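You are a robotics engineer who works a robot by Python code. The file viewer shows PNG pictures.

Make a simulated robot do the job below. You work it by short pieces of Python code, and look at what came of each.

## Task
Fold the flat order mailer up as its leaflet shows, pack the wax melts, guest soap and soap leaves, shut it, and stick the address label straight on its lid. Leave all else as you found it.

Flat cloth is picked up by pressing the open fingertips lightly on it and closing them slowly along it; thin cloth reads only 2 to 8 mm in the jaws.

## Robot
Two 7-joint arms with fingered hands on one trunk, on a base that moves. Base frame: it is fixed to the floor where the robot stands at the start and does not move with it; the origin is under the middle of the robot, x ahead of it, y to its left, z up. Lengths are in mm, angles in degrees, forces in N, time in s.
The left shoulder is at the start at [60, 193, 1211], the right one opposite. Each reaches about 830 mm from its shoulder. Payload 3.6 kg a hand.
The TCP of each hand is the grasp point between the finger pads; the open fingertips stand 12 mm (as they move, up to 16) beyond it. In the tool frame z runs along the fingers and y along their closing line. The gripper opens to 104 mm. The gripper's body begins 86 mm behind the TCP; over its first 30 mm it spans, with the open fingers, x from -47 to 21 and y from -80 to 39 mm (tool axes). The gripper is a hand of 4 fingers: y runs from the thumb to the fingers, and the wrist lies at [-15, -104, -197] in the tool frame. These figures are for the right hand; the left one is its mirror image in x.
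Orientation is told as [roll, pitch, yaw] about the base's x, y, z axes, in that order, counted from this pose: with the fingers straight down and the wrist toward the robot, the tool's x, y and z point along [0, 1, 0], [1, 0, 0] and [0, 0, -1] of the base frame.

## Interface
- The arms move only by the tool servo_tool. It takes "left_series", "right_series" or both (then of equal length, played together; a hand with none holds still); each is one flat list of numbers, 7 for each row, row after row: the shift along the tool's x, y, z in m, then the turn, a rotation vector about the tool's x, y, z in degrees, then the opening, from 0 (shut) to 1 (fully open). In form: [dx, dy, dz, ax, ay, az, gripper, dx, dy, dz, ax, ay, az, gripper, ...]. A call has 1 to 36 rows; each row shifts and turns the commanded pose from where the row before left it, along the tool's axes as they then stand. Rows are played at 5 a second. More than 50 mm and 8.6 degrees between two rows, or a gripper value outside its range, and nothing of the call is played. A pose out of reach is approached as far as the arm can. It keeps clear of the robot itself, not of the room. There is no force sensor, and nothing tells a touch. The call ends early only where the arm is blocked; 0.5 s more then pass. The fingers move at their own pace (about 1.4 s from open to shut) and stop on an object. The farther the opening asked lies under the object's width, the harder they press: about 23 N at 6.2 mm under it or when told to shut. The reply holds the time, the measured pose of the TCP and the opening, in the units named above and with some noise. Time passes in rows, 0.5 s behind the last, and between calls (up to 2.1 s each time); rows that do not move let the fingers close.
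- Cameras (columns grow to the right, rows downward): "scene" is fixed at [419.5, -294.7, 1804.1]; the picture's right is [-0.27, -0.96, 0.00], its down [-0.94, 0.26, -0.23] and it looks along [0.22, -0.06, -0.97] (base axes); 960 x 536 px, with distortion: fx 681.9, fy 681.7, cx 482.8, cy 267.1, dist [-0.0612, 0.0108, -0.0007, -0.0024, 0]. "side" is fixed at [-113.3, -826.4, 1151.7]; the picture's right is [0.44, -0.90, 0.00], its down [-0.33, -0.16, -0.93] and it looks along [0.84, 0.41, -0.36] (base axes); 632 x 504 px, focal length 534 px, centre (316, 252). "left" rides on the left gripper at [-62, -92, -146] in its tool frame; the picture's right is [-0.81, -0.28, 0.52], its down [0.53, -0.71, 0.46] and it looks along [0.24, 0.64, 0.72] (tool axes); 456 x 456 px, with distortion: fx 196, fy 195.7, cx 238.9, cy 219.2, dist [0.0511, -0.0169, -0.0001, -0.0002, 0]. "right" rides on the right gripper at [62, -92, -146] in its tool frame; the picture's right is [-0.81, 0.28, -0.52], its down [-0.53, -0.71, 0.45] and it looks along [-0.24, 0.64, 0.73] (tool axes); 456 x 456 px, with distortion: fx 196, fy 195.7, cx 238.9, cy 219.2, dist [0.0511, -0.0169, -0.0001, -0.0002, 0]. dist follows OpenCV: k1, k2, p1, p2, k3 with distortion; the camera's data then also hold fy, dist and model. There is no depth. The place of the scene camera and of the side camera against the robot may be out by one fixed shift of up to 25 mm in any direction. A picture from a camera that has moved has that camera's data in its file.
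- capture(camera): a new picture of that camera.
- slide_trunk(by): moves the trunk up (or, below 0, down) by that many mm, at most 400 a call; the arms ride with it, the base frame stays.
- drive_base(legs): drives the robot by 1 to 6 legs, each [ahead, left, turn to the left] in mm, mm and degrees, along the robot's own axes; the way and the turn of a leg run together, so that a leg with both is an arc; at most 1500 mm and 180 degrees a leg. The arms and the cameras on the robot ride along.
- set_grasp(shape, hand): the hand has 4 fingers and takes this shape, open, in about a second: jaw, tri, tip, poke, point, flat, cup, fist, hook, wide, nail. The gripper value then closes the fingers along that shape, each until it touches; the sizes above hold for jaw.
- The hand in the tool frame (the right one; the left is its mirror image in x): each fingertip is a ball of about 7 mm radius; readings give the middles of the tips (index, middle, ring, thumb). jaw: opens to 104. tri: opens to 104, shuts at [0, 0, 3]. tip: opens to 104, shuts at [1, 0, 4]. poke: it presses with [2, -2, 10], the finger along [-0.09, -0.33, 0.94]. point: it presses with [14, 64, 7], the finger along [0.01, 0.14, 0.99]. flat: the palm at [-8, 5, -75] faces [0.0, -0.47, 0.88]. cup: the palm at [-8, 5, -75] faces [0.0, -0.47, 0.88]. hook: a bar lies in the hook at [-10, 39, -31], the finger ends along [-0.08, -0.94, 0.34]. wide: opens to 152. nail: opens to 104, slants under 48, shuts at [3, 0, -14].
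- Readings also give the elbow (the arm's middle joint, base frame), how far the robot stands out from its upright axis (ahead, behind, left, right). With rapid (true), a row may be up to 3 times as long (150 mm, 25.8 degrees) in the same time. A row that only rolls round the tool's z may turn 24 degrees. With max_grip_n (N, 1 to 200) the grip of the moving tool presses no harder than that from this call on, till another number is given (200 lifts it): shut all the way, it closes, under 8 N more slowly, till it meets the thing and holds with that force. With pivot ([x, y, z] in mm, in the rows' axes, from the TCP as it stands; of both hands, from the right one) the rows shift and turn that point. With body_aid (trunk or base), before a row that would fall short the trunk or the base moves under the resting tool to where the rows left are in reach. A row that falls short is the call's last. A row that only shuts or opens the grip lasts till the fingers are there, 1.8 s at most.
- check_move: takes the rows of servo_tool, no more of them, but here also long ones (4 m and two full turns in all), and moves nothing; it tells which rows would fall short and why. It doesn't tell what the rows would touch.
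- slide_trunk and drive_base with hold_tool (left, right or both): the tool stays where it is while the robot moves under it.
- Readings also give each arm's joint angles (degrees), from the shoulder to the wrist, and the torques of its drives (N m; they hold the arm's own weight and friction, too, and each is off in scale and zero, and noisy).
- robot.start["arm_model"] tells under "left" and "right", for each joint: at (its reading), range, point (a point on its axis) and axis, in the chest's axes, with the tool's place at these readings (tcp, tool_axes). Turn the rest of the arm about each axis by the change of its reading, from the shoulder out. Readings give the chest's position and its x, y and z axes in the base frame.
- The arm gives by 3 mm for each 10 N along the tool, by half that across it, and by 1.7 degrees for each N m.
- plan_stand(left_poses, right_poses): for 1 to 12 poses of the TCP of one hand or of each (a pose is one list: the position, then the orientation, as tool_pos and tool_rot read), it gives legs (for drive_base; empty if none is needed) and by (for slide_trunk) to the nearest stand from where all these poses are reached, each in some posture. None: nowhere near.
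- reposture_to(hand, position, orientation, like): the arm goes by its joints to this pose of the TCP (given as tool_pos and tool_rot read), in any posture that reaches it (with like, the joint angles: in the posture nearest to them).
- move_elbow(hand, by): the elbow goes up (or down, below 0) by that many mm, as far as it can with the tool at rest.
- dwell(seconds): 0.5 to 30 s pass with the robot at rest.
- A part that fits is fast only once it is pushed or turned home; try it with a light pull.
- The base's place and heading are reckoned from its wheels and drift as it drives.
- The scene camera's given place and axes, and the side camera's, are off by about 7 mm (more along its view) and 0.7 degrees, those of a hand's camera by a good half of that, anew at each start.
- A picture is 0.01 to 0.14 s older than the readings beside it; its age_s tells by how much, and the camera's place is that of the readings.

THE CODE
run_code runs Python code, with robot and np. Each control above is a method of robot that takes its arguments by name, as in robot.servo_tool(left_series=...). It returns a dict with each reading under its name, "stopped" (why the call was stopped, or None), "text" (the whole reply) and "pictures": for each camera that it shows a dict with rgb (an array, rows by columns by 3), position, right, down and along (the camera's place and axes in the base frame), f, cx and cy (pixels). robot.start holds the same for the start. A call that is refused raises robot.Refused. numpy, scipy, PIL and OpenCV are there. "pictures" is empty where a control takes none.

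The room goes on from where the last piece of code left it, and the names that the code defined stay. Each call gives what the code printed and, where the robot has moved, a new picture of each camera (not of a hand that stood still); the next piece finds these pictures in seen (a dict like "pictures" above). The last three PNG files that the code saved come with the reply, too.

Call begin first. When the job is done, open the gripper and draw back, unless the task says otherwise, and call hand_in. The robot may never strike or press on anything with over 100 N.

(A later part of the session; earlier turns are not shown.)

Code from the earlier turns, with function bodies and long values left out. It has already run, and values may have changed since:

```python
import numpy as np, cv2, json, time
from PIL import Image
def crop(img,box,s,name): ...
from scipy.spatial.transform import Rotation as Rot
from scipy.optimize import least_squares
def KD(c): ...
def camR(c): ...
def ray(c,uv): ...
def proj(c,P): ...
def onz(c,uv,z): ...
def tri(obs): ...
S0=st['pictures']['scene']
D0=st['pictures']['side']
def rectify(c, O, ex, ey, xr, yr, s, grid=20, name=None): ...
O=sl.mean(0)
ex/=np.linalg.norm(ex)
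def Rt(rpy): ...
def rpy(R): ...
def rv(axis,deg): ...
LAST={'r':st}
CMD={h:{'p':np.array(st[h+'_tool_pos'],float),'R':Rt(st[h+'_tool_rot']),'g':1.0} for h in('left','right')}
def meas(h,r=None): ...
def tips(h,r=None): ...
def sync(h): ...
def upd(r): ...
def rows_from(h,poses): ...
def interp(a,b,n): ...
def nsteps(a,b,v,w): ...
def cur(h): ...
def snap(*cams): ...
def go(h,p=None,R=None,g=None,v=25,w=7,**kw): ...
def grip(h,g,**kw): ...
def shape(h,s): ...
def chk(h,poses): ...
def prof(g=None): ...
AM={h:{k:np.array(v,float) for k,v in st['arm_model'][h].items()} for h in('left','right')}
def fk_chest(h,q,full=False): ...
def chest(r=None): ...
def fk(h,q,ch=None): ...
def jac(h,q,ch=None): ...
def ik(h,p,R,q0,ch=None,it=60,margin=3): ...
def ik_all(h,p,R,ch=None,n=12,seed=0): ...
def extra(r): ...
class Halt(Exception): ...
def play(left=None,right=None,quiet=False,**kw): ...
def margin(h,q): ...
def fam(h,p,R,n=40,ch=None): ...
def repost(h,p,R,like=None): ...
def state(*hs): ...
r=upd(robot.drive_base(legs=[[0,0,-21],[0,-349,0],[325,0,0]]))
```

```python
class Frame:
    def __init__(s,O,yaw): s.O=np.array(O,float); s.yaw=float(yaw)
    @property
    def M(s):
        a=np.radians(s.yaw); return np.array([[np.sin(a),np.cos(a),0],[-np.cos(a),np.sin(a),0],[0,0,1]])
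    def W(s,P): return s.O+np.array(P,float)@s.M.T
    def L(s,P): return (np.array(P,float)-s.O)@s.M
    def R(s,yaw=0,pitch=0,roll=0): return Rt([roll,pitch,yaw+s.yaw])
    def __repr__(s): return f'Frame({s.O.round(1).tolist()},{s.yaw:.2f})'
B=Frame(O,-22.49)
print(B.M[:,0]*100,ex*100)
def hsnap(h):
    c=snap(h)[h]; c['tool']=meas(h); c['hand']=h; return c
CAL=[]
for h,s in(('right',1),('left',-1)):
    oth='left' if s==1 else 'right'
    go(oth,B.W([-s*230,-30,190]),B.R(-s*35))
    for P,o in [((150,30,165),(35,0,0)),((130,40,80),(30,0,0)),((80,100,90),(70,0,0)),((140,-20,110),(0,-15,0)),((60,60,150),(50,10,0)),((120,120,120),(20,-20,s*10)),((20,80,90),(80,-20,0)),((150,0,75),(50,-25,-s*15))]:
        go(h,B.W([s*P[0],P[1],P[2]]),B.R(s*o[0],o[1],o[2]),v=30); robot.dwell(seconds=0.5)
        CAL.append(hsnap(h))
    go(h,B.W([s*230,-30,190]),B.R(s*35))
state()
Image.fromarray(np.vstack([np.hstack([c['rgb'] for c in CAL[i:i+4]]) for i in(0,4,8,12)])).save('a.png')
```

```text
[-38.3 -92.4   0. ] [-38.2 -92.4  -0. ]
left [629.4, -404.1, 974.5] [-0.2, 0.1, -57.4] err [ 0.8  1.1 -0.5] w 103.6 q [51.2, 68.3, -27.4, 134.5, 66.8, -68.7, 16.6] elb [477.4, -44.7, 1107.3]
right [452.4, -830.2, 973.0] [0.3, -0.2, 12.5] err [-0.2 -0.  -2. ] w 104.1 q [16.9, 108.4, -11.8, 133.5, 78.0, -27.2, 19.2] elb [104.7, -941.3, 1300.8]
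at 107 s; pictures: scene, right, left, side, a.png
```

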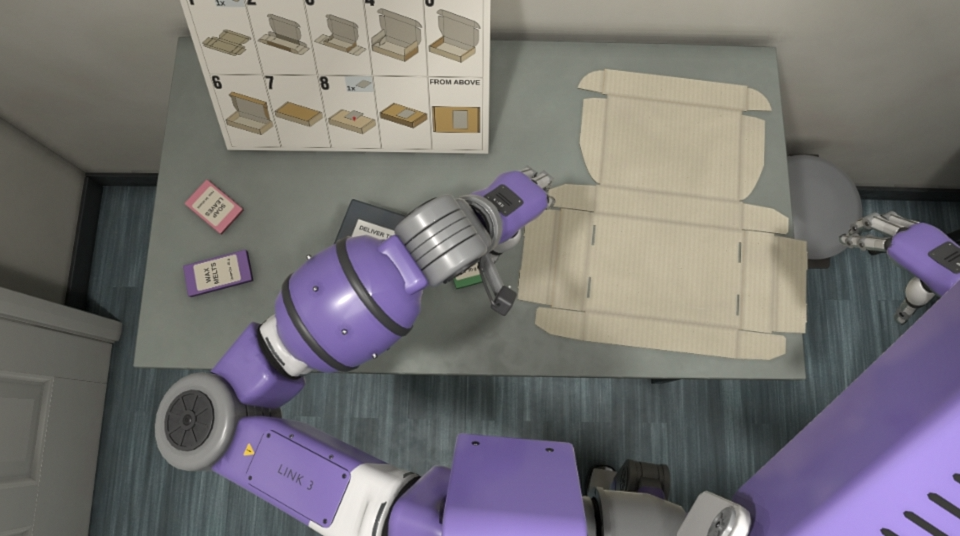

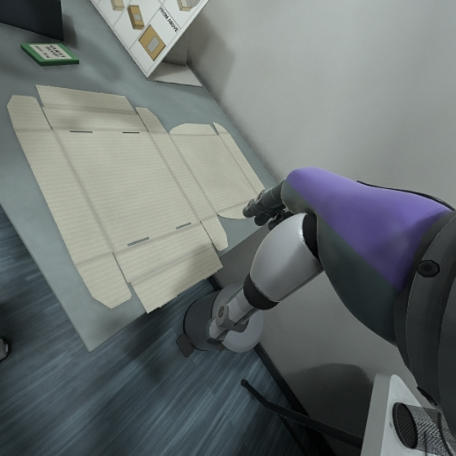

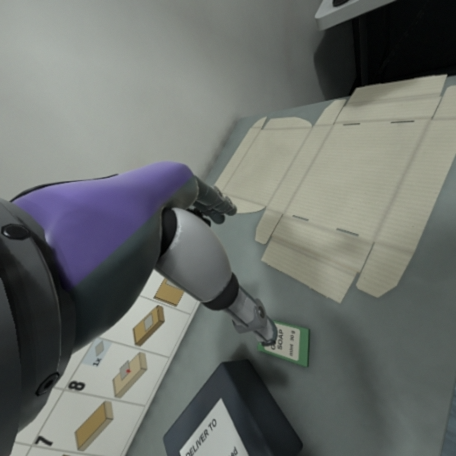

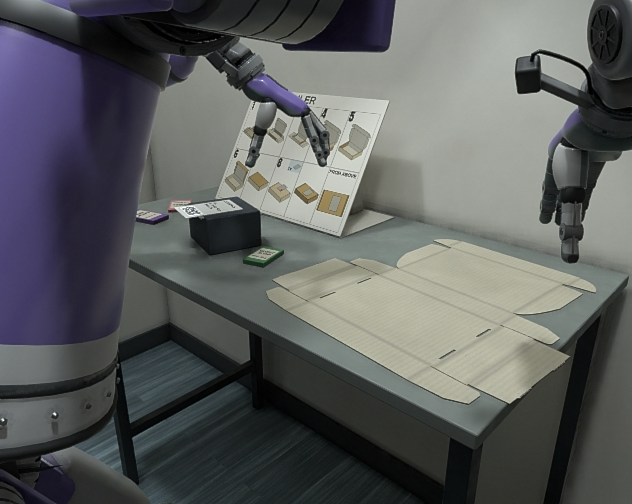

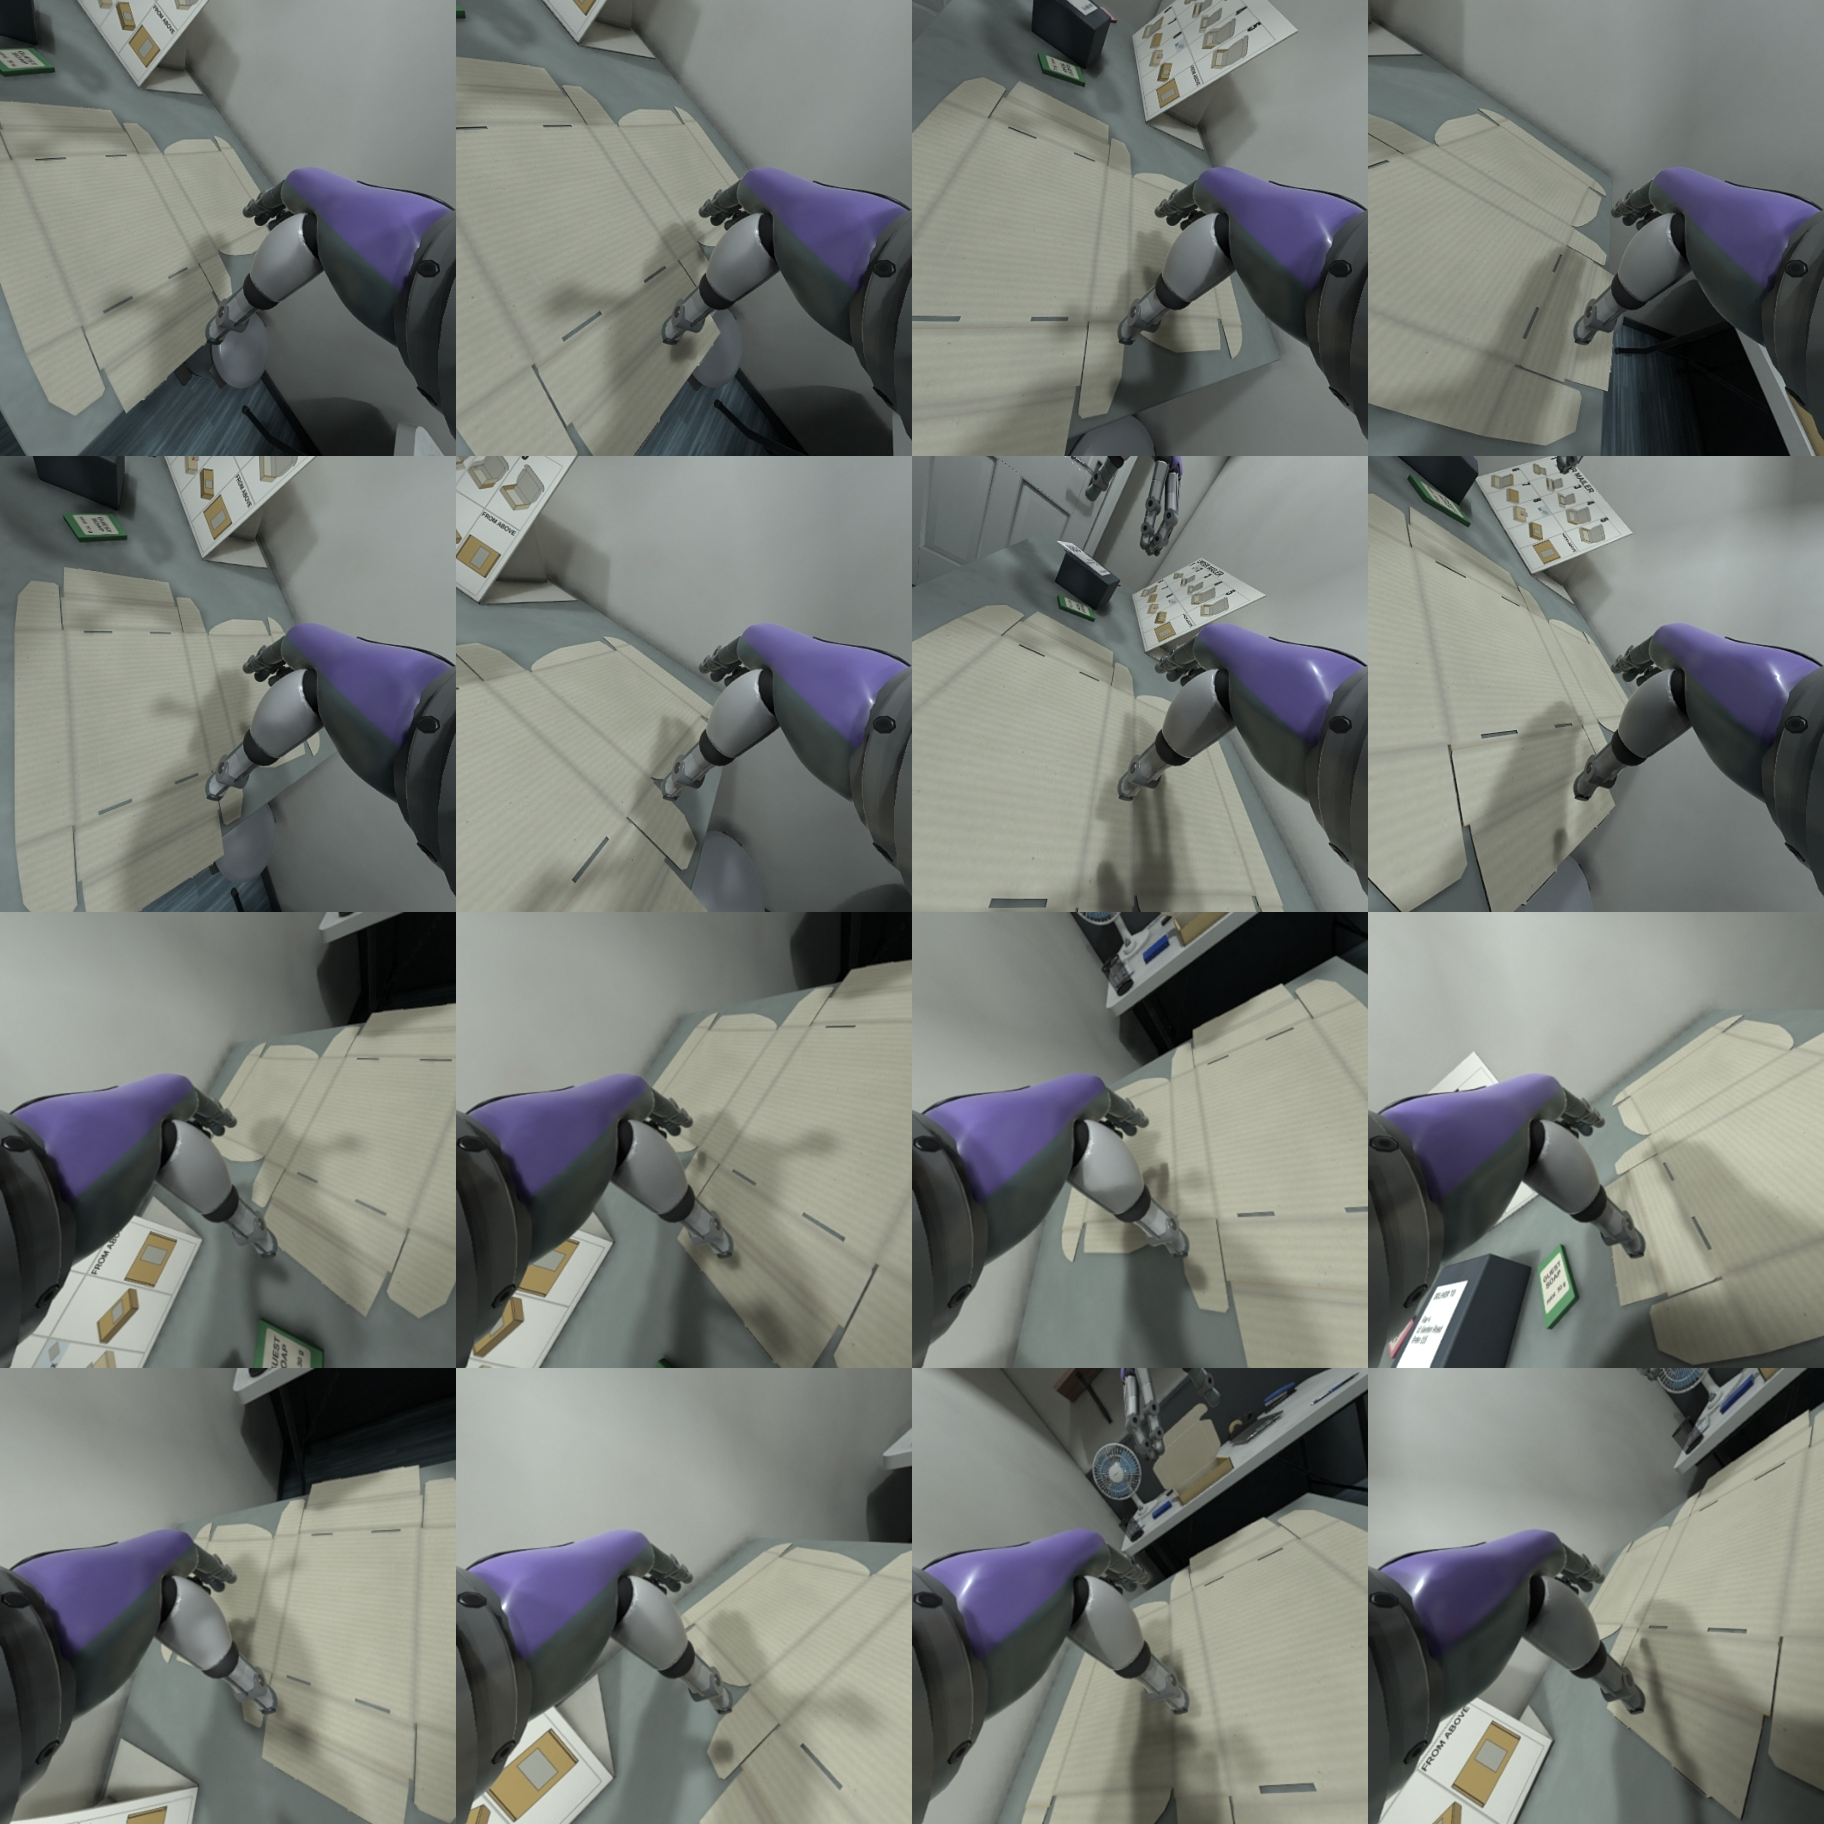

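```python
import copy
F=[]
for s in(1,-1):
    F+=[(s*115.3,42),(s*115.3,-42),(s*221,-73),(s*221,73),(s*191,-107),(s*191,107),(s*161,290),(s*150,271),(s*114,126),(s*113,281),(s*169,-78),(s*169,78),(s*119,-79),(s*119,79)]
F=np.array(F,float)
XR,YR,SC=(-280,280),(-190,390),2
def rect(c,Fm,z=0,xr=XR,yr=YR,s=SC,grid=0,name=None): return rectify(c,Fm.W([0,0,z]),Fm.M[:,0],Fm.M[:,1],xr,yr,s,grid,name)
def feat(im):
    f=im.astype(np.float32); g=f.mean(2); return cv2.GaussianBlur(g,(0,0),1.2)
ref=feat(rect(S0,B))
def px(P): return np.array([(P[0]-XR[0])*SC,(YR[1]-P[1])*SC])
def match(c,Fm,srch=22,hw=22,thr=0.8):
    im=feat(rect(c,Fm)); out={}
    for i,P in enumerate(F):
        u,v=np.round(px(P)).astype(int); a=hw*SC; b=(hw+srch)*SC
        T=ref[v-a:v+a+1,u-a:u+a+1]; I=im[v-b:v+b+1,u-b:u+b+1]
        m=cv2.matchTemplate(I,T,cv2.TM_CCOEFF_NORMED); _,mx,_,(x,y)=cv2.minMaxLoc(m)
        if mx<thr or x in(0,m.shape[1]-1) or y in(0,m.shape[0]-1): continue
        if (I[y:y+2*a+1,x:x+2*a+1]<3).any(): continue
        dx=0.5*(m[y,x-1]-m[y,x+1])/(m[y,x-1]-2*m[y,x]+m[y,x+1]); dy=0.5*(m[y-1,x]-m[y+1,x])/(m[y-1,x]-2*m[y,x]+m[y+1,x])
        d=np.array([x+dx-srch*SC,-(y+dy-srch*SC)])/SC
        out[i]=(proj(c,Fm.W([*(P+d),0]))[0],d,mx)
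    return out
for c in CAL+[D0]:
    o=match(c,B,thr=0.7); c['obs']=o
    print(len(o),np.median([v[1] for v in o.values()],0) if o else None,np.std([v[1] for v in o.values()],0) if o else None)
ims=[cv2.resize(rect(CAL[i],B,grid=40),None,fx=.7,fy=.7) for i in(0,4,8,12)]
Image.fromarray(np.vstack([np.hstack(ims[:2]),np.hstack(ims[2:])])).save('a.png')
```

```text
17 [ 7.3 -8.9] [1.6 1.7]
12 [ 7.5 -9.8] [1.5 1.6]
17 [ 9.5 -8.5] [4.  2.2]
15 [ 4.9 -7. ] [3.7 1.3]
20 [ 6.9 -8.1] [4.2 1.6]
8 [ 7.  -8.4] [7.1 2.6]
10 [11.7 -9.1] [1.  0.8]
16 [ 10.4 -10.3] [1.8 1.7]
19 [ 9.8 -9. ] [2.6 3.4]
11 [12.6 -7. ] [2.3 3.4]
14 [ 10.5 -10. ] [4.8 1.9]
14 [11.1 -7.4] [1.6 3. ]
19 [12.7 -8.4] [3.2 3.1]
9 [  9.3 -10.6] [3.1 1.7]
9 [  6.1 -10.8] [0.8 0.9]
13 [ 9.8 -9.9] [2.2 2.8]
28 [-1.  -2.8] [1.7 2. ]
at 107 s; pictures: a.png
```

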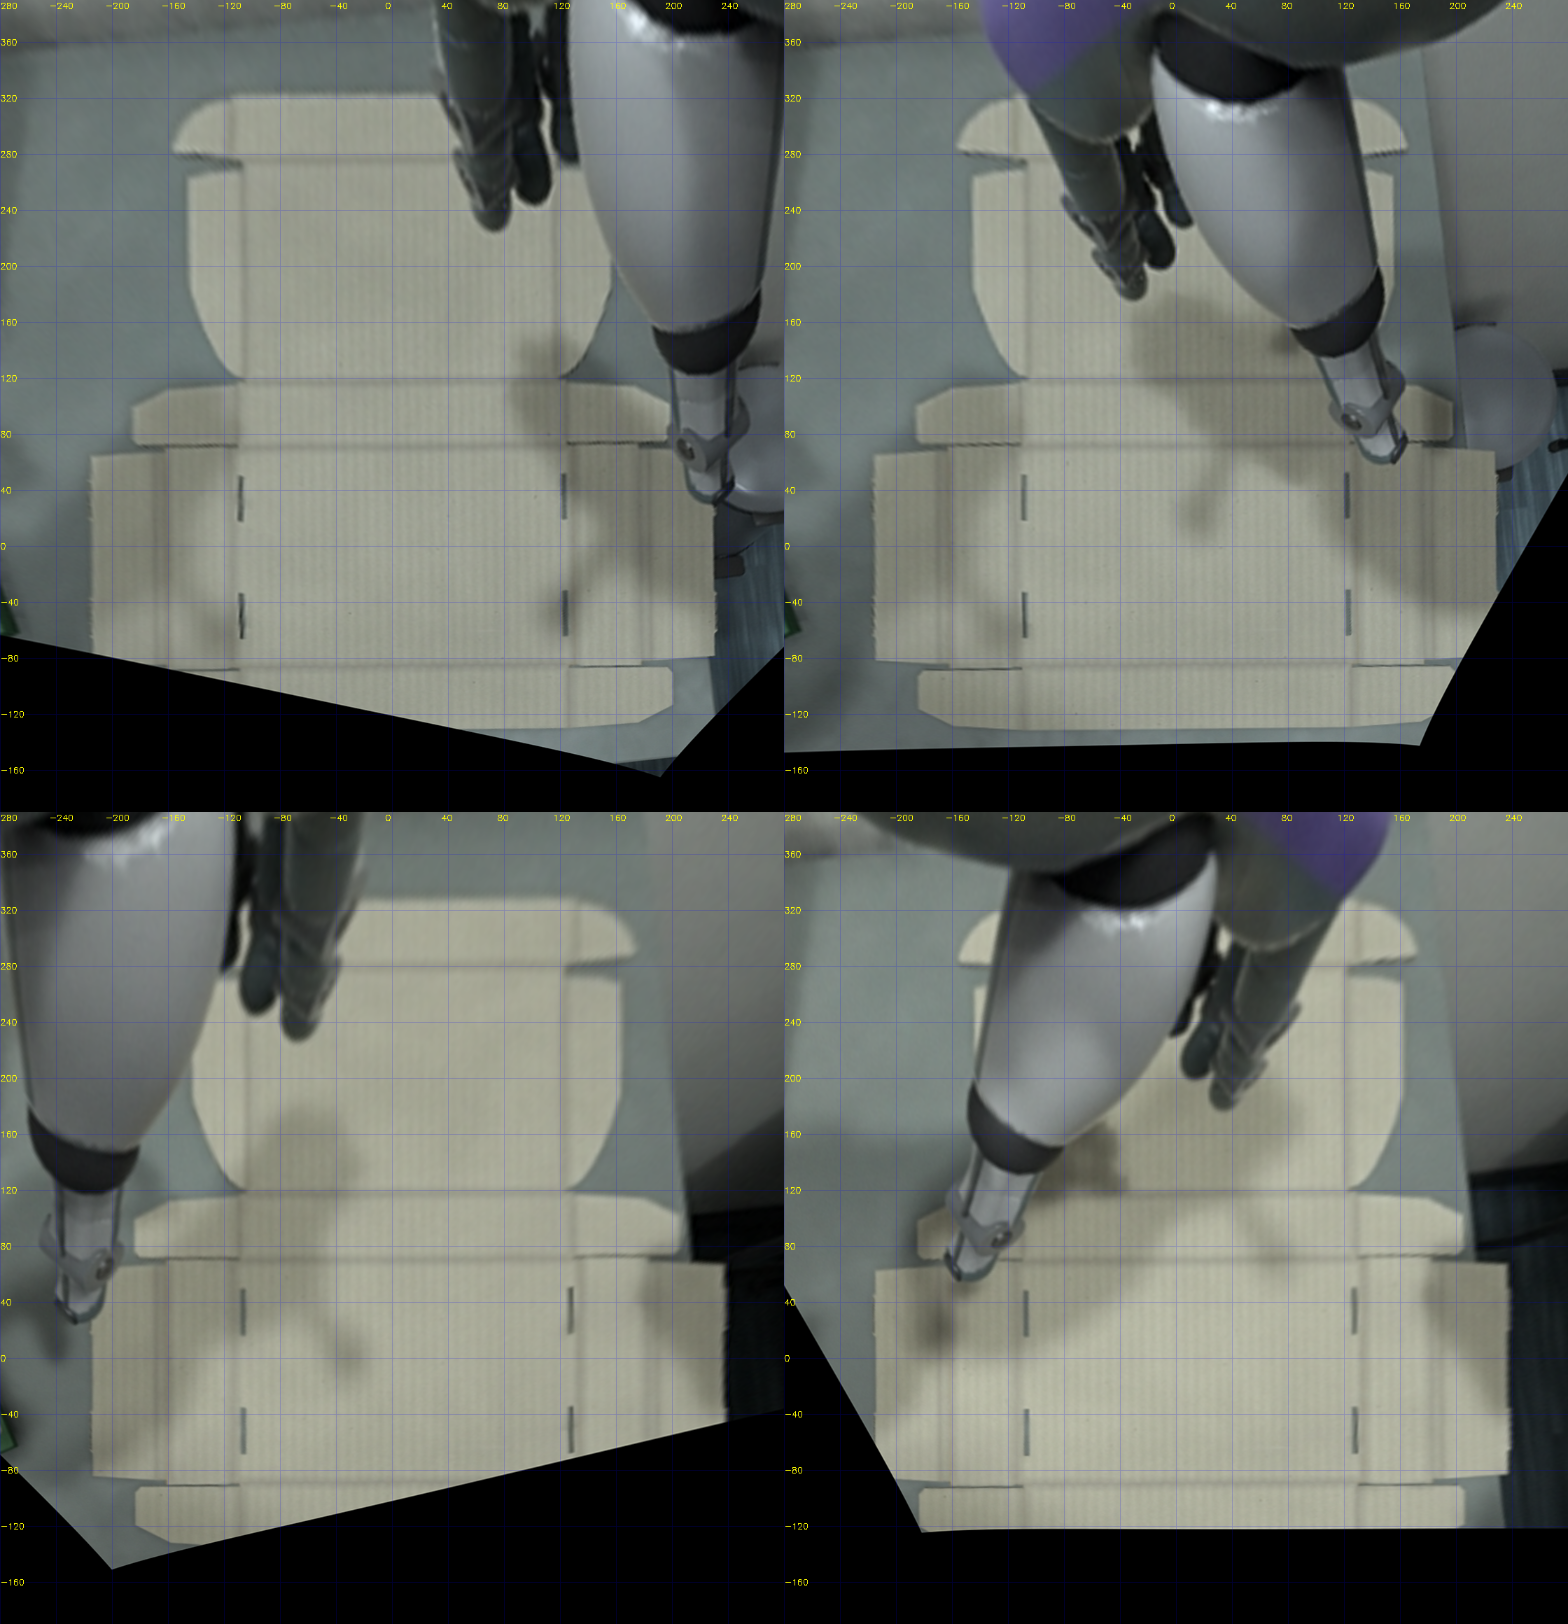

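```python
def corr(c,x):
    c=dict(c); Rc=camR(c); c['position']=np.array(c['position'],float)+Rc.T@x[:3]
    Rn=Rot.from_rotvec(np.radians(x[3:6])).as_matrix()@Rc
    c['right'],c['down'],c['along']=Rn; return c
S0['obs']={i:(proj(S0,B.W([*P,0]))[0],0,1) for i,P in enumerate(F)}
views=[(c,c['hand']) for c in CAL]+[(S0,'scene'),(D0,'side')]
names=['right','left','scene','side']
def resid(x,keep=None):
    z=x[24]; P=B.W(np.c_[x[25:25+2*len(F)].reshape(-1,2),np.full(len(F),z)]); out=[]
    for c,n in views:
        k=names.index(n); cc=corr(c,x[6*k:6*k+6]); ids=list(c['obs'])
        e=proj(cc,P[ids])-np.array([c['obs'][i][0] for i in ids]); out.append((e/(0.25 if n=='scene' else 0.5)).ravel())
    pr=[x[0:3]/4,x[3:6]/.4,x[6:9]/4,x[9:12]/.4,x[12:15]/20,x[15:18]/.8,x[18:21]/20,x[21:24]/.8]
    return np.concatenate(out+pr)
x0=np.r_[np.zeros(25),(F+[9,-9]).ravel()]
sol=least_squares(resid,x0,loss='cauchy',f_scale=1.5); x=sol.x
np.set_printoptions(precision=2)
for k,n in enumerate(names): print(n,x[6*k:6*k+6])
print('z',x[24],'med res px',np.median(np.abs(resid(x)))*0.5)
CORR={n:x[6*k:6*k+6].copy() for k,n in enumerate(names)}
G=x[25:].reshape(-1,2)
# similarity
a=F-F.mean(0);b=G-G.mean(0); zc=(a[:,0]-1j*a[:,1])@(b[:,0]+1j*b[:,1])/(a**2).sum(); print('scale',abs(zc),'rot',np.degrees(np.angle(zc)))
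print((b[:,0]+1j*b[:,1]-zc*(a[:,0]+1j*a[:,1])).round(1))
t=G.mean(0)@[1,1j]-zc*(F.mean(0)@[1,1j])
B0=B; B=Frame(B0.W([t.real,t.imag,x[24]]),B0.yaw+np.degrees(np.angle(zc))); print(B)
np.set_printoptions(precision=1)
_=rect(corr(S0,CORR['scene']),B,s=2.5,grid=20,name='a.png')
```

```text
right [ 0.2  -1.6   0.63  0.34 -0.18  0.01]
left [-1.85  0.2   6.85  0.28 -0.06 -0.13]
scene [ 6.28  5.48 -3.73  0.19 -0.01  0.42]
side [  4.99   0.56 -23.31   0.23   0.31   0.23]
z -1.9412013549357596 med res px 0.18197768666692582
scale 1.0036803415443158 rot 0.4527113474684419
[ 0. +0.1j  0. -0.1j  0.3+0.1j  0.4+0.j   0.1-0.1j -0.2+0.5j -0.1-0.j  -0.1-0.2j -0.3-0.j  -0.3-0.3j  0.3-0.2j  0.3+0.j   0.2+0.j   0.3+0.1j -0.2+0.j  -0.2+0.1j
 -0.1+0.4j -0.1-0.1j -0.2+0.5j  0. +0.1j  0.1-0.2j  0.1-0.2j -0.2-0.3j  0.3-0.5j -0.3+0.2j -0.2+0.2j -0. +0.2j -0.1-0.2j]
Frame([559.8, -634.7, 783.1],-22.04)
at 107 s; pictures: a.png
```

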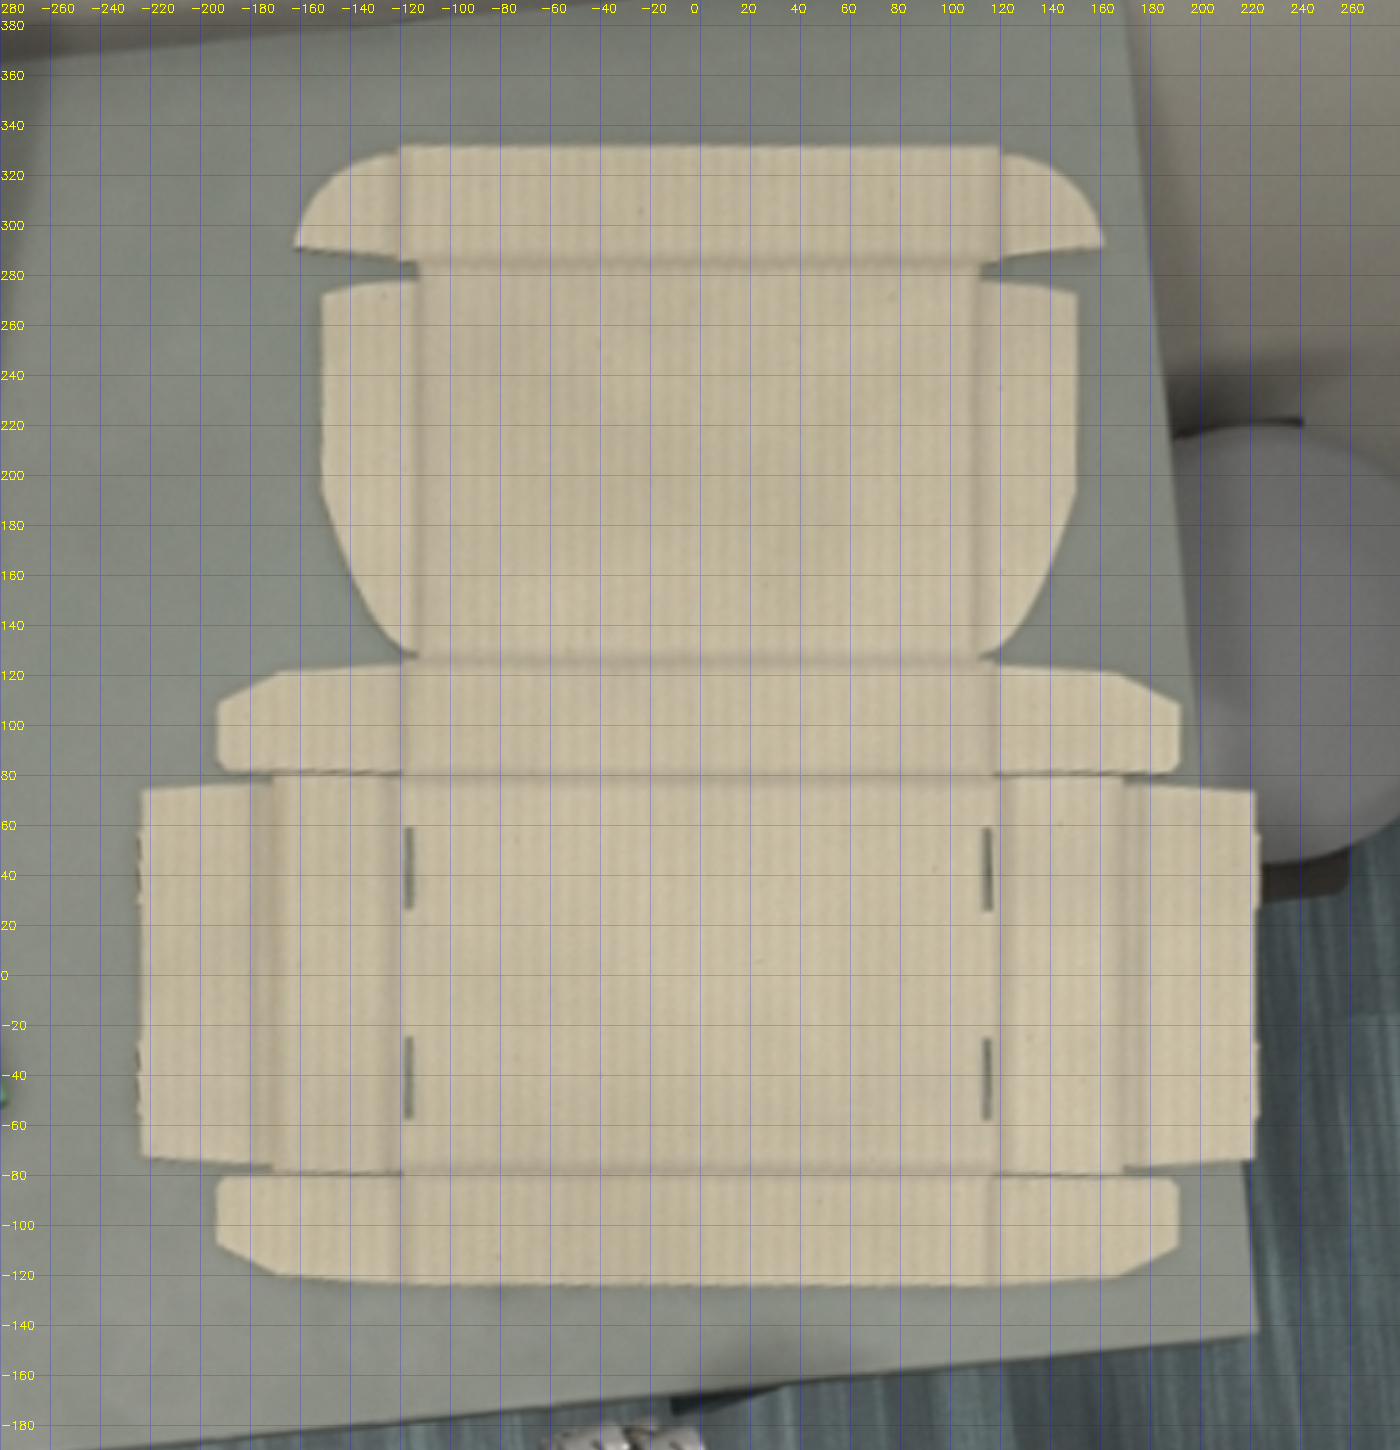

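```python
B=Frame(B.W([-0.8,0.5,0]),B.yaw); ZT=B.O[2]; T0=Frame(B.O,B.yaw)
def snap(*cams):
    out={}
    for n in cams:
        r=upd(robot.capture(camera=n)); c=corr(r['pictures'][n],CORR[n]); c['name']=n
        c['tips']={h:tips(h) for h in('left','right')}; out[n]=c
    return out
def mir(P,s): return [(s*x,y) for x,y in P]
PAN={'base':(None,None,None,[(-122.5,-78.7),(122.5,-78.7),(122.5,78.7),(-122.5,78.7)]),
 'front':('base',(0,-78.7),(-1,0),[(-118.5,-78.7),(118.5,-78.7),(118.5,-124.2),(-118.5,-124.2)]),
 'back':('base',(0,78.7),(1,0),[(-118.5,78.7),(118.5,78.7),(118.5,126),(-118.5,126)]),
 'lid':('back',(0,126),(1,0),[(-112,126),(112,126),(112,285),(-112,285)]),
 'flap':('lid',(0,285),(1,0),[(-120,285),(120,285),(120,331.5),(-120,331.5)])}
tabp=[(118.5,80.5),(189,81),(192.3,84),(192.3,108),(168,120.5),(118.5,123.8)]
for s,n in((1,'R'),(-1,'L')):
    PAN['tf'+n]=('front',(s*118.5,0),(0,-s),[(s*x,-y) for x,y in tabp])
    PAN['tb'+n]=('back',(s*118.5,0),(0,-s),mir(tabp,s))
    PAN['out'+n]=('base',(s*122.5,0),(0,-s),mir([(122.5,-79),(169.5,-79),(169.5,79),(122.5,79)],s))
    PAN['str'+n]=('out'+n,(s*169.5,0),(0,-s),mir([(169.5,-76.5),(176.5,-76),(176.5,76),(169.5,76.5)],s))
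    PAN['in'+n]=('str'+n,(s*176.5,0),(0,-s),mir([(176.5,-76),(222.5,-73),(222.5,73),(176.5,76)],s))
    PAN['dust'+n]=('lid',(s*112,0),(0,-s),mir([(112,128),(121,131),(130,141),(140,162),(151,194),(151,272),(136,276),(112,277.5)],s))
    PAN['ear'+n]=('flap',(s*120,0),(0,-s),mir([(120,286.5),(162,290.5),(158,304),(150,317),(138,325),(120,328.5)],s))
ANG={k:0. for k in PAN if k!='base'}
def ptf(name,A):
    par,o,ax,_=PAN[name]
    if par is None: return np.eye(3),np.zeros(3)
    R,t=ptf(par,A); o=np.array([*o,-0.0]); Ri=rv([*ax,0],A[name]); return R@Ri,t+R@(o-Ri@o)
def pp(name,P,A=None):
    R,t=ptf(name,A or ANG); P=np.array(P,float)
    if P.shape[-1]==2: P=np.concatenate([P,np.zeros(P.shape[:-1]+(1,))],-1)
    return P@R.T+t
def view(c,cen=None,half=None,size=760,A=None,Fm=None,model=True,only=None,name=None,showtips=True):
    # virtual pinhole view of camera c, upright, centred on box-frame point cen, half-width half mm
    Fm=Fm or B; cen=Fm.W(cen if cen is not None else[0,30,20]); half=half or 260
    d=cen-c['position']; dist=np.linalg.norm(d); d/=dist
    up=Fm.M[:,1] if c['name']=='scene' else np.array([0,0,1.])+0.05*Fm.M[:,1]
    rt=np.cross(d,up); rt/=np.linalg.norm(rt); dn=np.cross(d,rt)
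    v={'position':c['position'],'right':rt,'down':dn,'along':d,'f':size/2*dist/half,'cx':size/2,'cy':size/2,'name':c['name']}
    im=rectify(c,cen,rt,-dn,(-half,half),(-half,half),size/2/half,0)[:size,:size].copy()
    v['rgb']=im.copy()
    if model:
        for k in only or PAN:
            q=proj(v,Fm.W(pp(k,PAN[k][3],A))); cv2.polylines(im,[np.round(q*8).astype(np.int32)],True,(255,0,0),1,cv2.LINE_AA,3)
    if showtips:
        for h,T in c['tips'].items():
            for P in T:
                dd=(P-v['position'])@d
                if dd>20:
                    q=proj(v,P)[0]
                    if np.abs(q).max()<5000: cv2.circle(im,(int(q[0]),int(q[1])),int(7*v['f']/dd),(0,255,0),1,cv2.LINE_AA)
    v['im']=im
    if name: Image.fromarray(im).save(name)
    return v
VW={}
def look(cams=('scene','side'),cen=None,half=None,size=760,name='a.png',fresh=True,**kw):
    if fresh: PIC.update(snap(*cams))
    for n in cams: VW[n]=view(PIC[n],cen,half,size,**kw)
    ims=[VW[n]['im'] for n in cams]
    if len(ims)==4: im=np.vstack([np.hstack(ims[:2]),np.hstack(ims[2:])])
    else: im=np.hstack(ims)
    Image.fromarray(im).save(name)
PIC={}
def force(h,tau0,r=None):
    r=r or LAST['r']; _,_,J=jac(h,r[h+'_joint angles']); J=J[:3]/1000
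    return np.linalg.lstsq(J.T,np.array(r[h+'_joint torques'])-tau0,rcond=None)[0]
def ltips(h): return B.L(tips(h))
go('left',B.W([-40,10,25]),B.R(-60))
tau0=np.array(LAST['r']['left_joint torques'])
for z in (18,15,13,12,11,10,9,8,7):
    r=go('left',B.W([-40,10,z])); e=B.L(meas('left')[0])-[-40,10,z]
    print(z,e,ltips('left')[:,2],force('left',tau0),r['left_tool_rot'])
    if e[2]>2.5: break
look(('scene','side','left','right'))
```

```text
18 [ 0.2 -0.3  0.5] [14.9 14.5 18.6 16.8] [-1.  -0.1 -0. ] [-0.2, -0.1, -81.9]
15 [-0.7 -0.   0.2] [11.5 11.1 15.2 13.6] [-1.  -1.2 -0.2] [-0.2, 0.0, -81.8]
13 [-0.1  1.  -0.8] [ 8.5  8.1 12.2 10.6] [-0.8 -1.6 -0.7] [-0.2, 0.0, -81.9]
12 [ 1.3 -0.5  0.4] [ 8.8  8.4 12.5 10.7] [-0.9 -1.8 -0.9] [-0.2, -0.1, -81.9]
11 [-0.   0.4 -0.1] [ 7.3  6.9 11.   9.2] [-1.5 -0.8 -0.3] [-0.2, -0.1, -81.9]
10 [0.6 1.  1.2] [ 7.7  7.3 11.5  9.4] [-0.9 -1.8 -2.4] [-0.2, -0.2, -81.9]
9 [0.7 1.1 2.1] [ 7.7  7.3 11.5  9.2] [-0.1 -1.5 -3.4] [-0.1, -0.3, -81.9]
8 [0.9 1.2 2.8] [ 7.5  7.1 11.3  8.8] [-0.2 -1.9 -5.5] [-0.1, -0.4, -81.9]
at 113 s; pictures: scene, left, side, a.png
```

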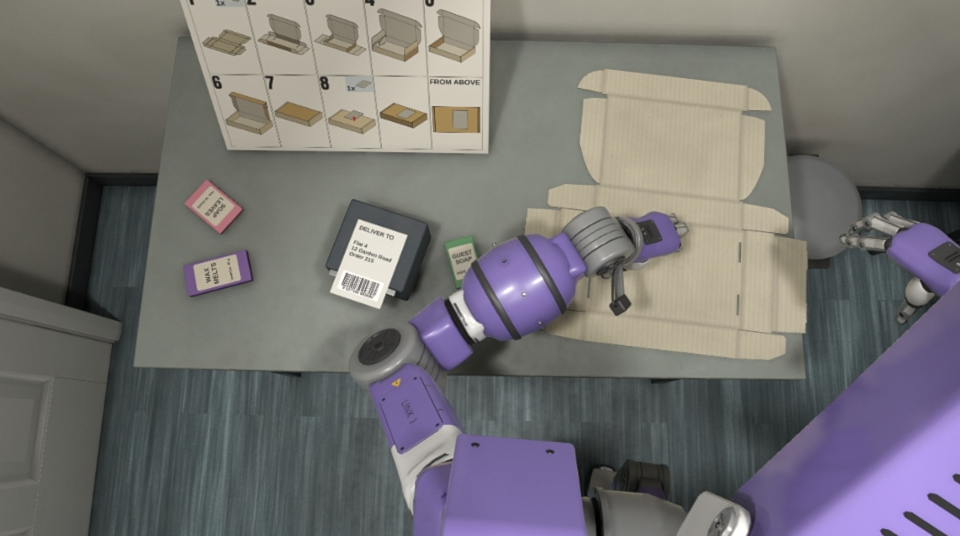

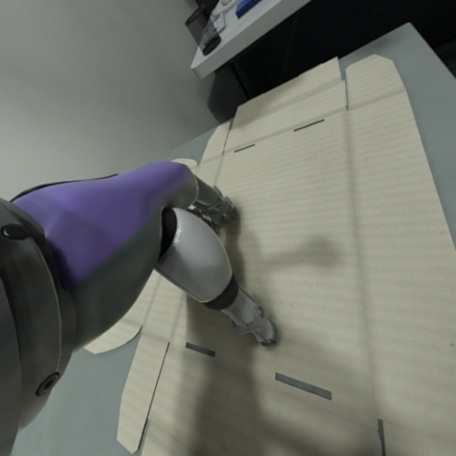

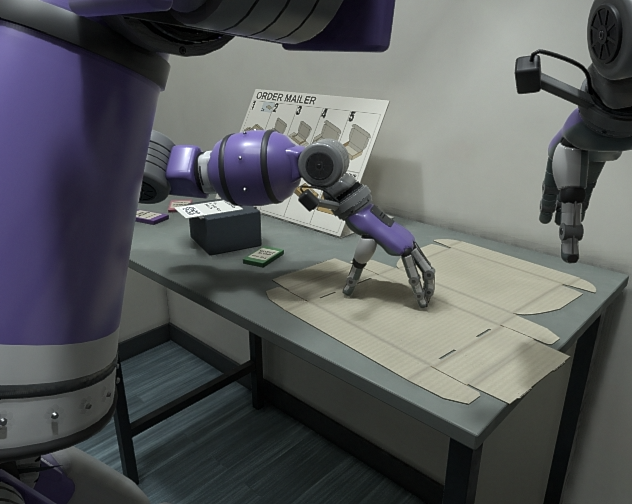

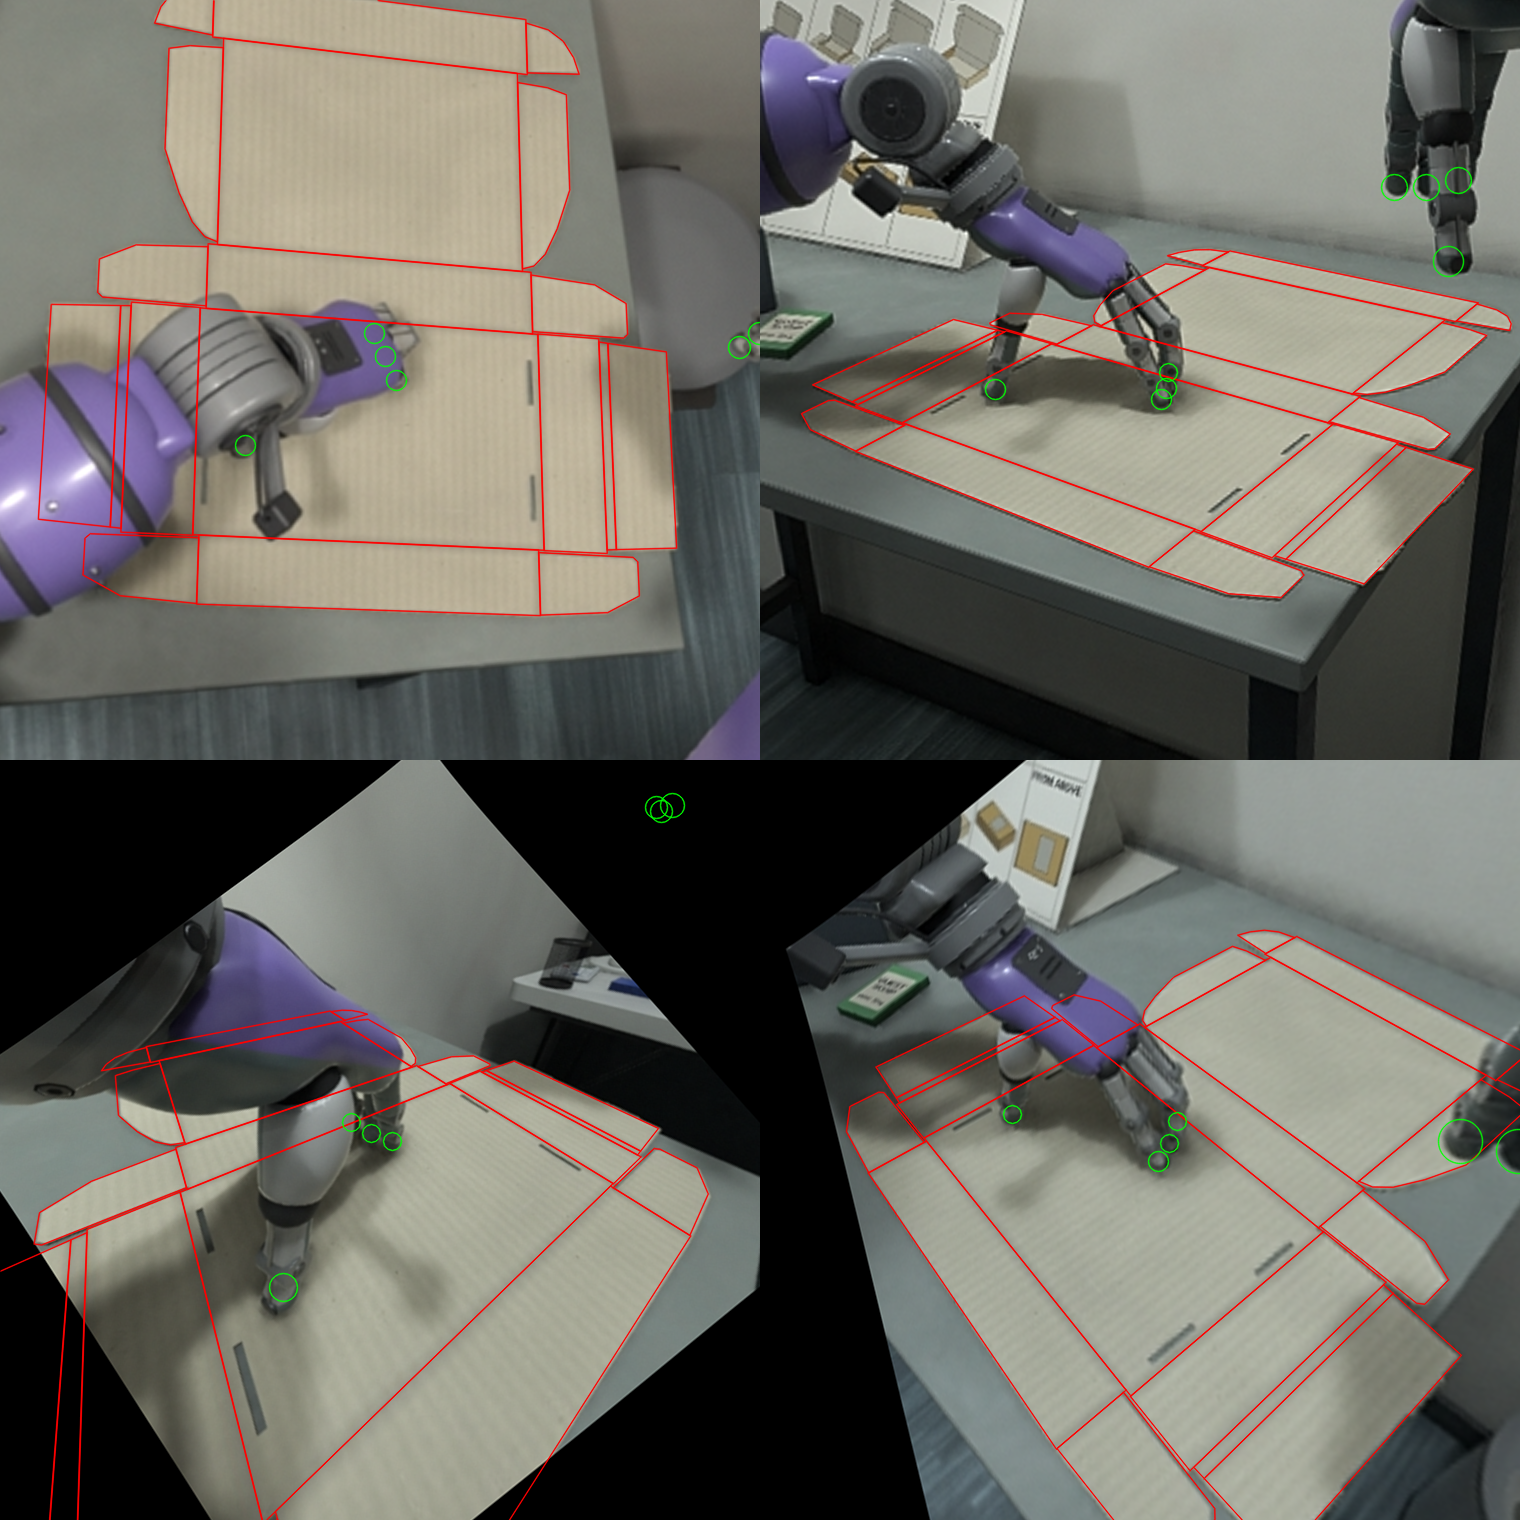

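```python
def ft(h): return np.array(LAST['r'][h+'_fingertips'],float)
def at(P,R,off): return B.W(P)-R@np.array(off,float)
def probe(h,d,step=1.0,maxd=15,thr=1.6,verbose=True):
    # creep along box-frame direction d until the TCP lags by thr mm
    d=np.array(d,float); d/=np.linalg.norm(d); dw=B.M@d
    tau0=np.array(LAST['r'][h+'_joint torques'])
    for k in range(int(maxd/step)):
        go(h,CMD[h]['p']+dw*step); lag=(CMD[h]['p']-meas(h)[0])@dw
        if verbose: print(' cmd',B.L(CMD[h]['p']),'lag %.1f'%lag,'F',force(h,tau0)@B.M)
        if lag>thr: return True
    return False
def elbow(h,by):
    r=upd(robot.move_elbow(hand=h,by=by)); 
    if extra(r): print(extra(r))
    return r
go('left',B.W([-40,10,30])); state('left')
go('left',B.W([-60,5,30]),B.R(-70),0.55); elbow('left',100); grip('left',0.55)
go('left',B.W([-60,5,14])); go('left',B.W([-60,5,7]),v=3); state('left'); print(ltips('left'))
shape('right','nail'); grip('right',0.44); print(ft('right'))
R=B.R(0,-5); TH=ft('right')[3]
go('right',at([50,-143,60],R,TH),R); go('right',at([50,-143,14],R,TH),R); state('right'); print(ltips('right'))
probe('right',[0,0,-1],1,12); print(ltips('right'))
look(('scene','side','left','right'),[40,-110,10],90)
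```

```text
left [585.2, -600.2, 813.0] [-0.1, 0.0, -81.9] err [ 0.3  0.7 -0.1] w 103.8 q [56.1, 29.4, -54.6, 106.9, 46.3, -63.5, -5.2] elb [504.5, -220.8, 979.3]
left [588.5, -581.7, 792.9] [0.0, -0.2, -92.1] err [ 0.8 -1.2  2.8] w 57.0 q [85.1, 38.6, -93.9, 102.4, 65.3, -37.0, -4.9] elb [575.6, -204.3, 1081.9]
[[-25.   12.3   5.7]
 [-30.   28.9   5.4]
 [-33.2  44.7  10.2]
 [-93.8  -6.2   6.2]]
[[  0.8  29.7 -14.9]
 [ -9.   -3.8 -46.7]
 [-25.4  -7.2 -54.9]
 [  0.8 -30.5 -14.1]]
NOTE: ['right hand out of reach, approached as far as the arm can: row 3 (row 3: joint 4 at its end (1 is at the shoulder); short by 5.0 mm and 1.0 degrees)']
Traceback (most recent call last):
  File "code17", line 22, in <module>
    go('right',at([50,-143,60],R,TH),R); go('right',at([50,-143,14],R,TH),R); state('right'); print(ltips('right'))
    ~~^^^^^^^^^^^^^^^^^^^^^^^^^^^^^^^^^
  File "code5", line 9, in go
    return play(**{h:interp(a,b,nsteps(a,b,v,w))},**kw)
  File "code10", line 18, in play
    raise Halt(f"{r['stopped']} {ex_}")
Halt: None ['right hand out of reach, approached as far as the arm can: row 3 (row 3: joint 4 at its end (1 is at the shoulder); short by 5.0 mm and 1.0 degrees)']
at 122 s; pictures: scene, right, left, side
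```

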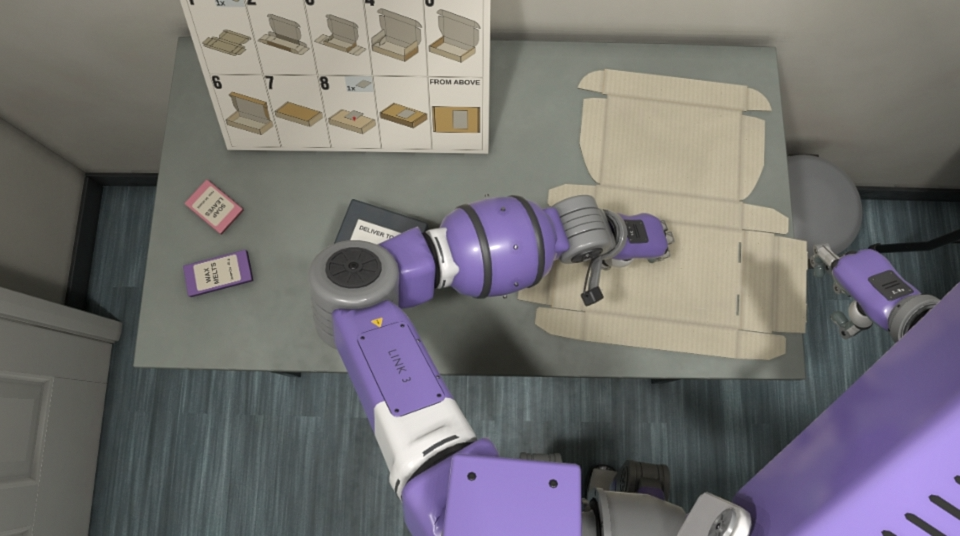

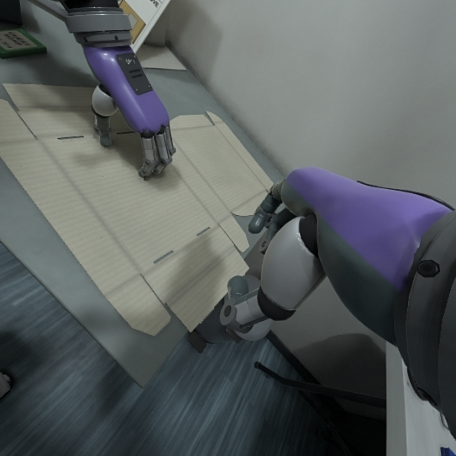

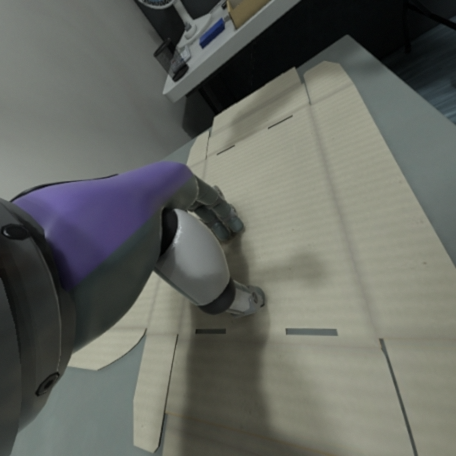

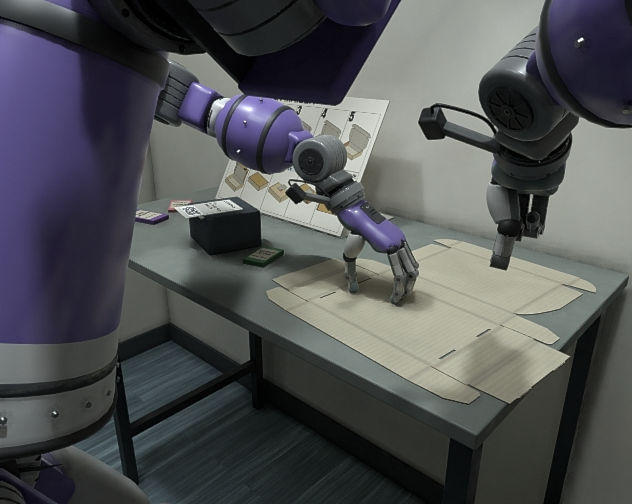

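```python
_play=play
def reach(left=None,right=None):
    seq={h:s for h,s in(('left',left),('right',right)) if s}
    n=len(next(iter(seq.values()))); idx=np.unique(np.round(np.linspace(0,n-1,min(n,36))).astype(int))
    r=robot.check_move(**{h+'_series':[x for row in rows_from(h,[s[i] for i in idx]) for x in row] for h,s in seq.items()})
    bad=[l for l in r['text'].split('\n') if 'fall short' in l]
    return bad
def play(left=None,right=None,check=True,**kw):
    if check:
        bad=reach(left,right)
        if bad: raise Halt('not played: '+str(bad))
    return _play(left,right,**kw)
def path(h,wps,v=25,w=7):
    a=cur(h);out=[]
    for wp in wps:
        b=(a[0] if wp[0] is None else np.array(wp[0],float), a[1] if len(wp)<2 or wp[1] is None else wp[1], a[2] if len(wp)<3 or wp[2] is None else wp[2])
        vv=wp[3] if len(wp)>3 else v
        out+=interp(a,b,nsteps(a,b,vv,w)); a=b
    return out
def run(h,wps,v=25,w=7,**kw): return play(**{h:path(h,wps,v,w)},**kw)
run('right',[(B.W([150,-50,60]),R),(at([50,-143,35],R,TH),),(at([50,-143,14],R,TH),)]); state('right'); print(ltips('right'))
probe('right',[0,0,-1],1,12); print(ltips('right'))
look(('scene','side','left','right'),[40,-110,10],90)
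```

```text
Traceback (most recent call last):
  File "code18", line 22, in <module>
    run('right',[(B.W([150,-50,60]),R),(at([50,-143,35],R,TH),),(at([50,-143,14],R,TH),)]); state('right'); print(ltips('right'))
    ~~~^^^^^^^^^^^^^^^^^^^^^^^^^^^^^^^^^^^^^^^^^^^^^^^^^^^^^^^^^^^^^^^^^^^^^^^^^^^^^^^^^^^
  File "code18", line 21, in run
    def run(h,wps,v=25,w=7,**kw): return play(**{h:path(h,wps,v,w)},**kw)
                                         ~~~~^^^^^^^^^^^^^^^^^^^^^^^^^^^^
  File "code18", line 12, in play
    if bad: raise Halt('not played: '+str(bad))
            ^^^^^^^^^^^^^^^^^^^^^^^^^^^^^^^^^^^
Halt: not played: ['right hand would fall short: row 7, 8, 9, 10 (row 7: joint 1, 2 at its end (1 is at the shoulder); short by 5.0 mm and 0.0 degrees; another posture of the arm reaches the last pose; with body_aid the robot looks for a place from which the rows are in reach)']
at 122 s; pictures: scene, side
```

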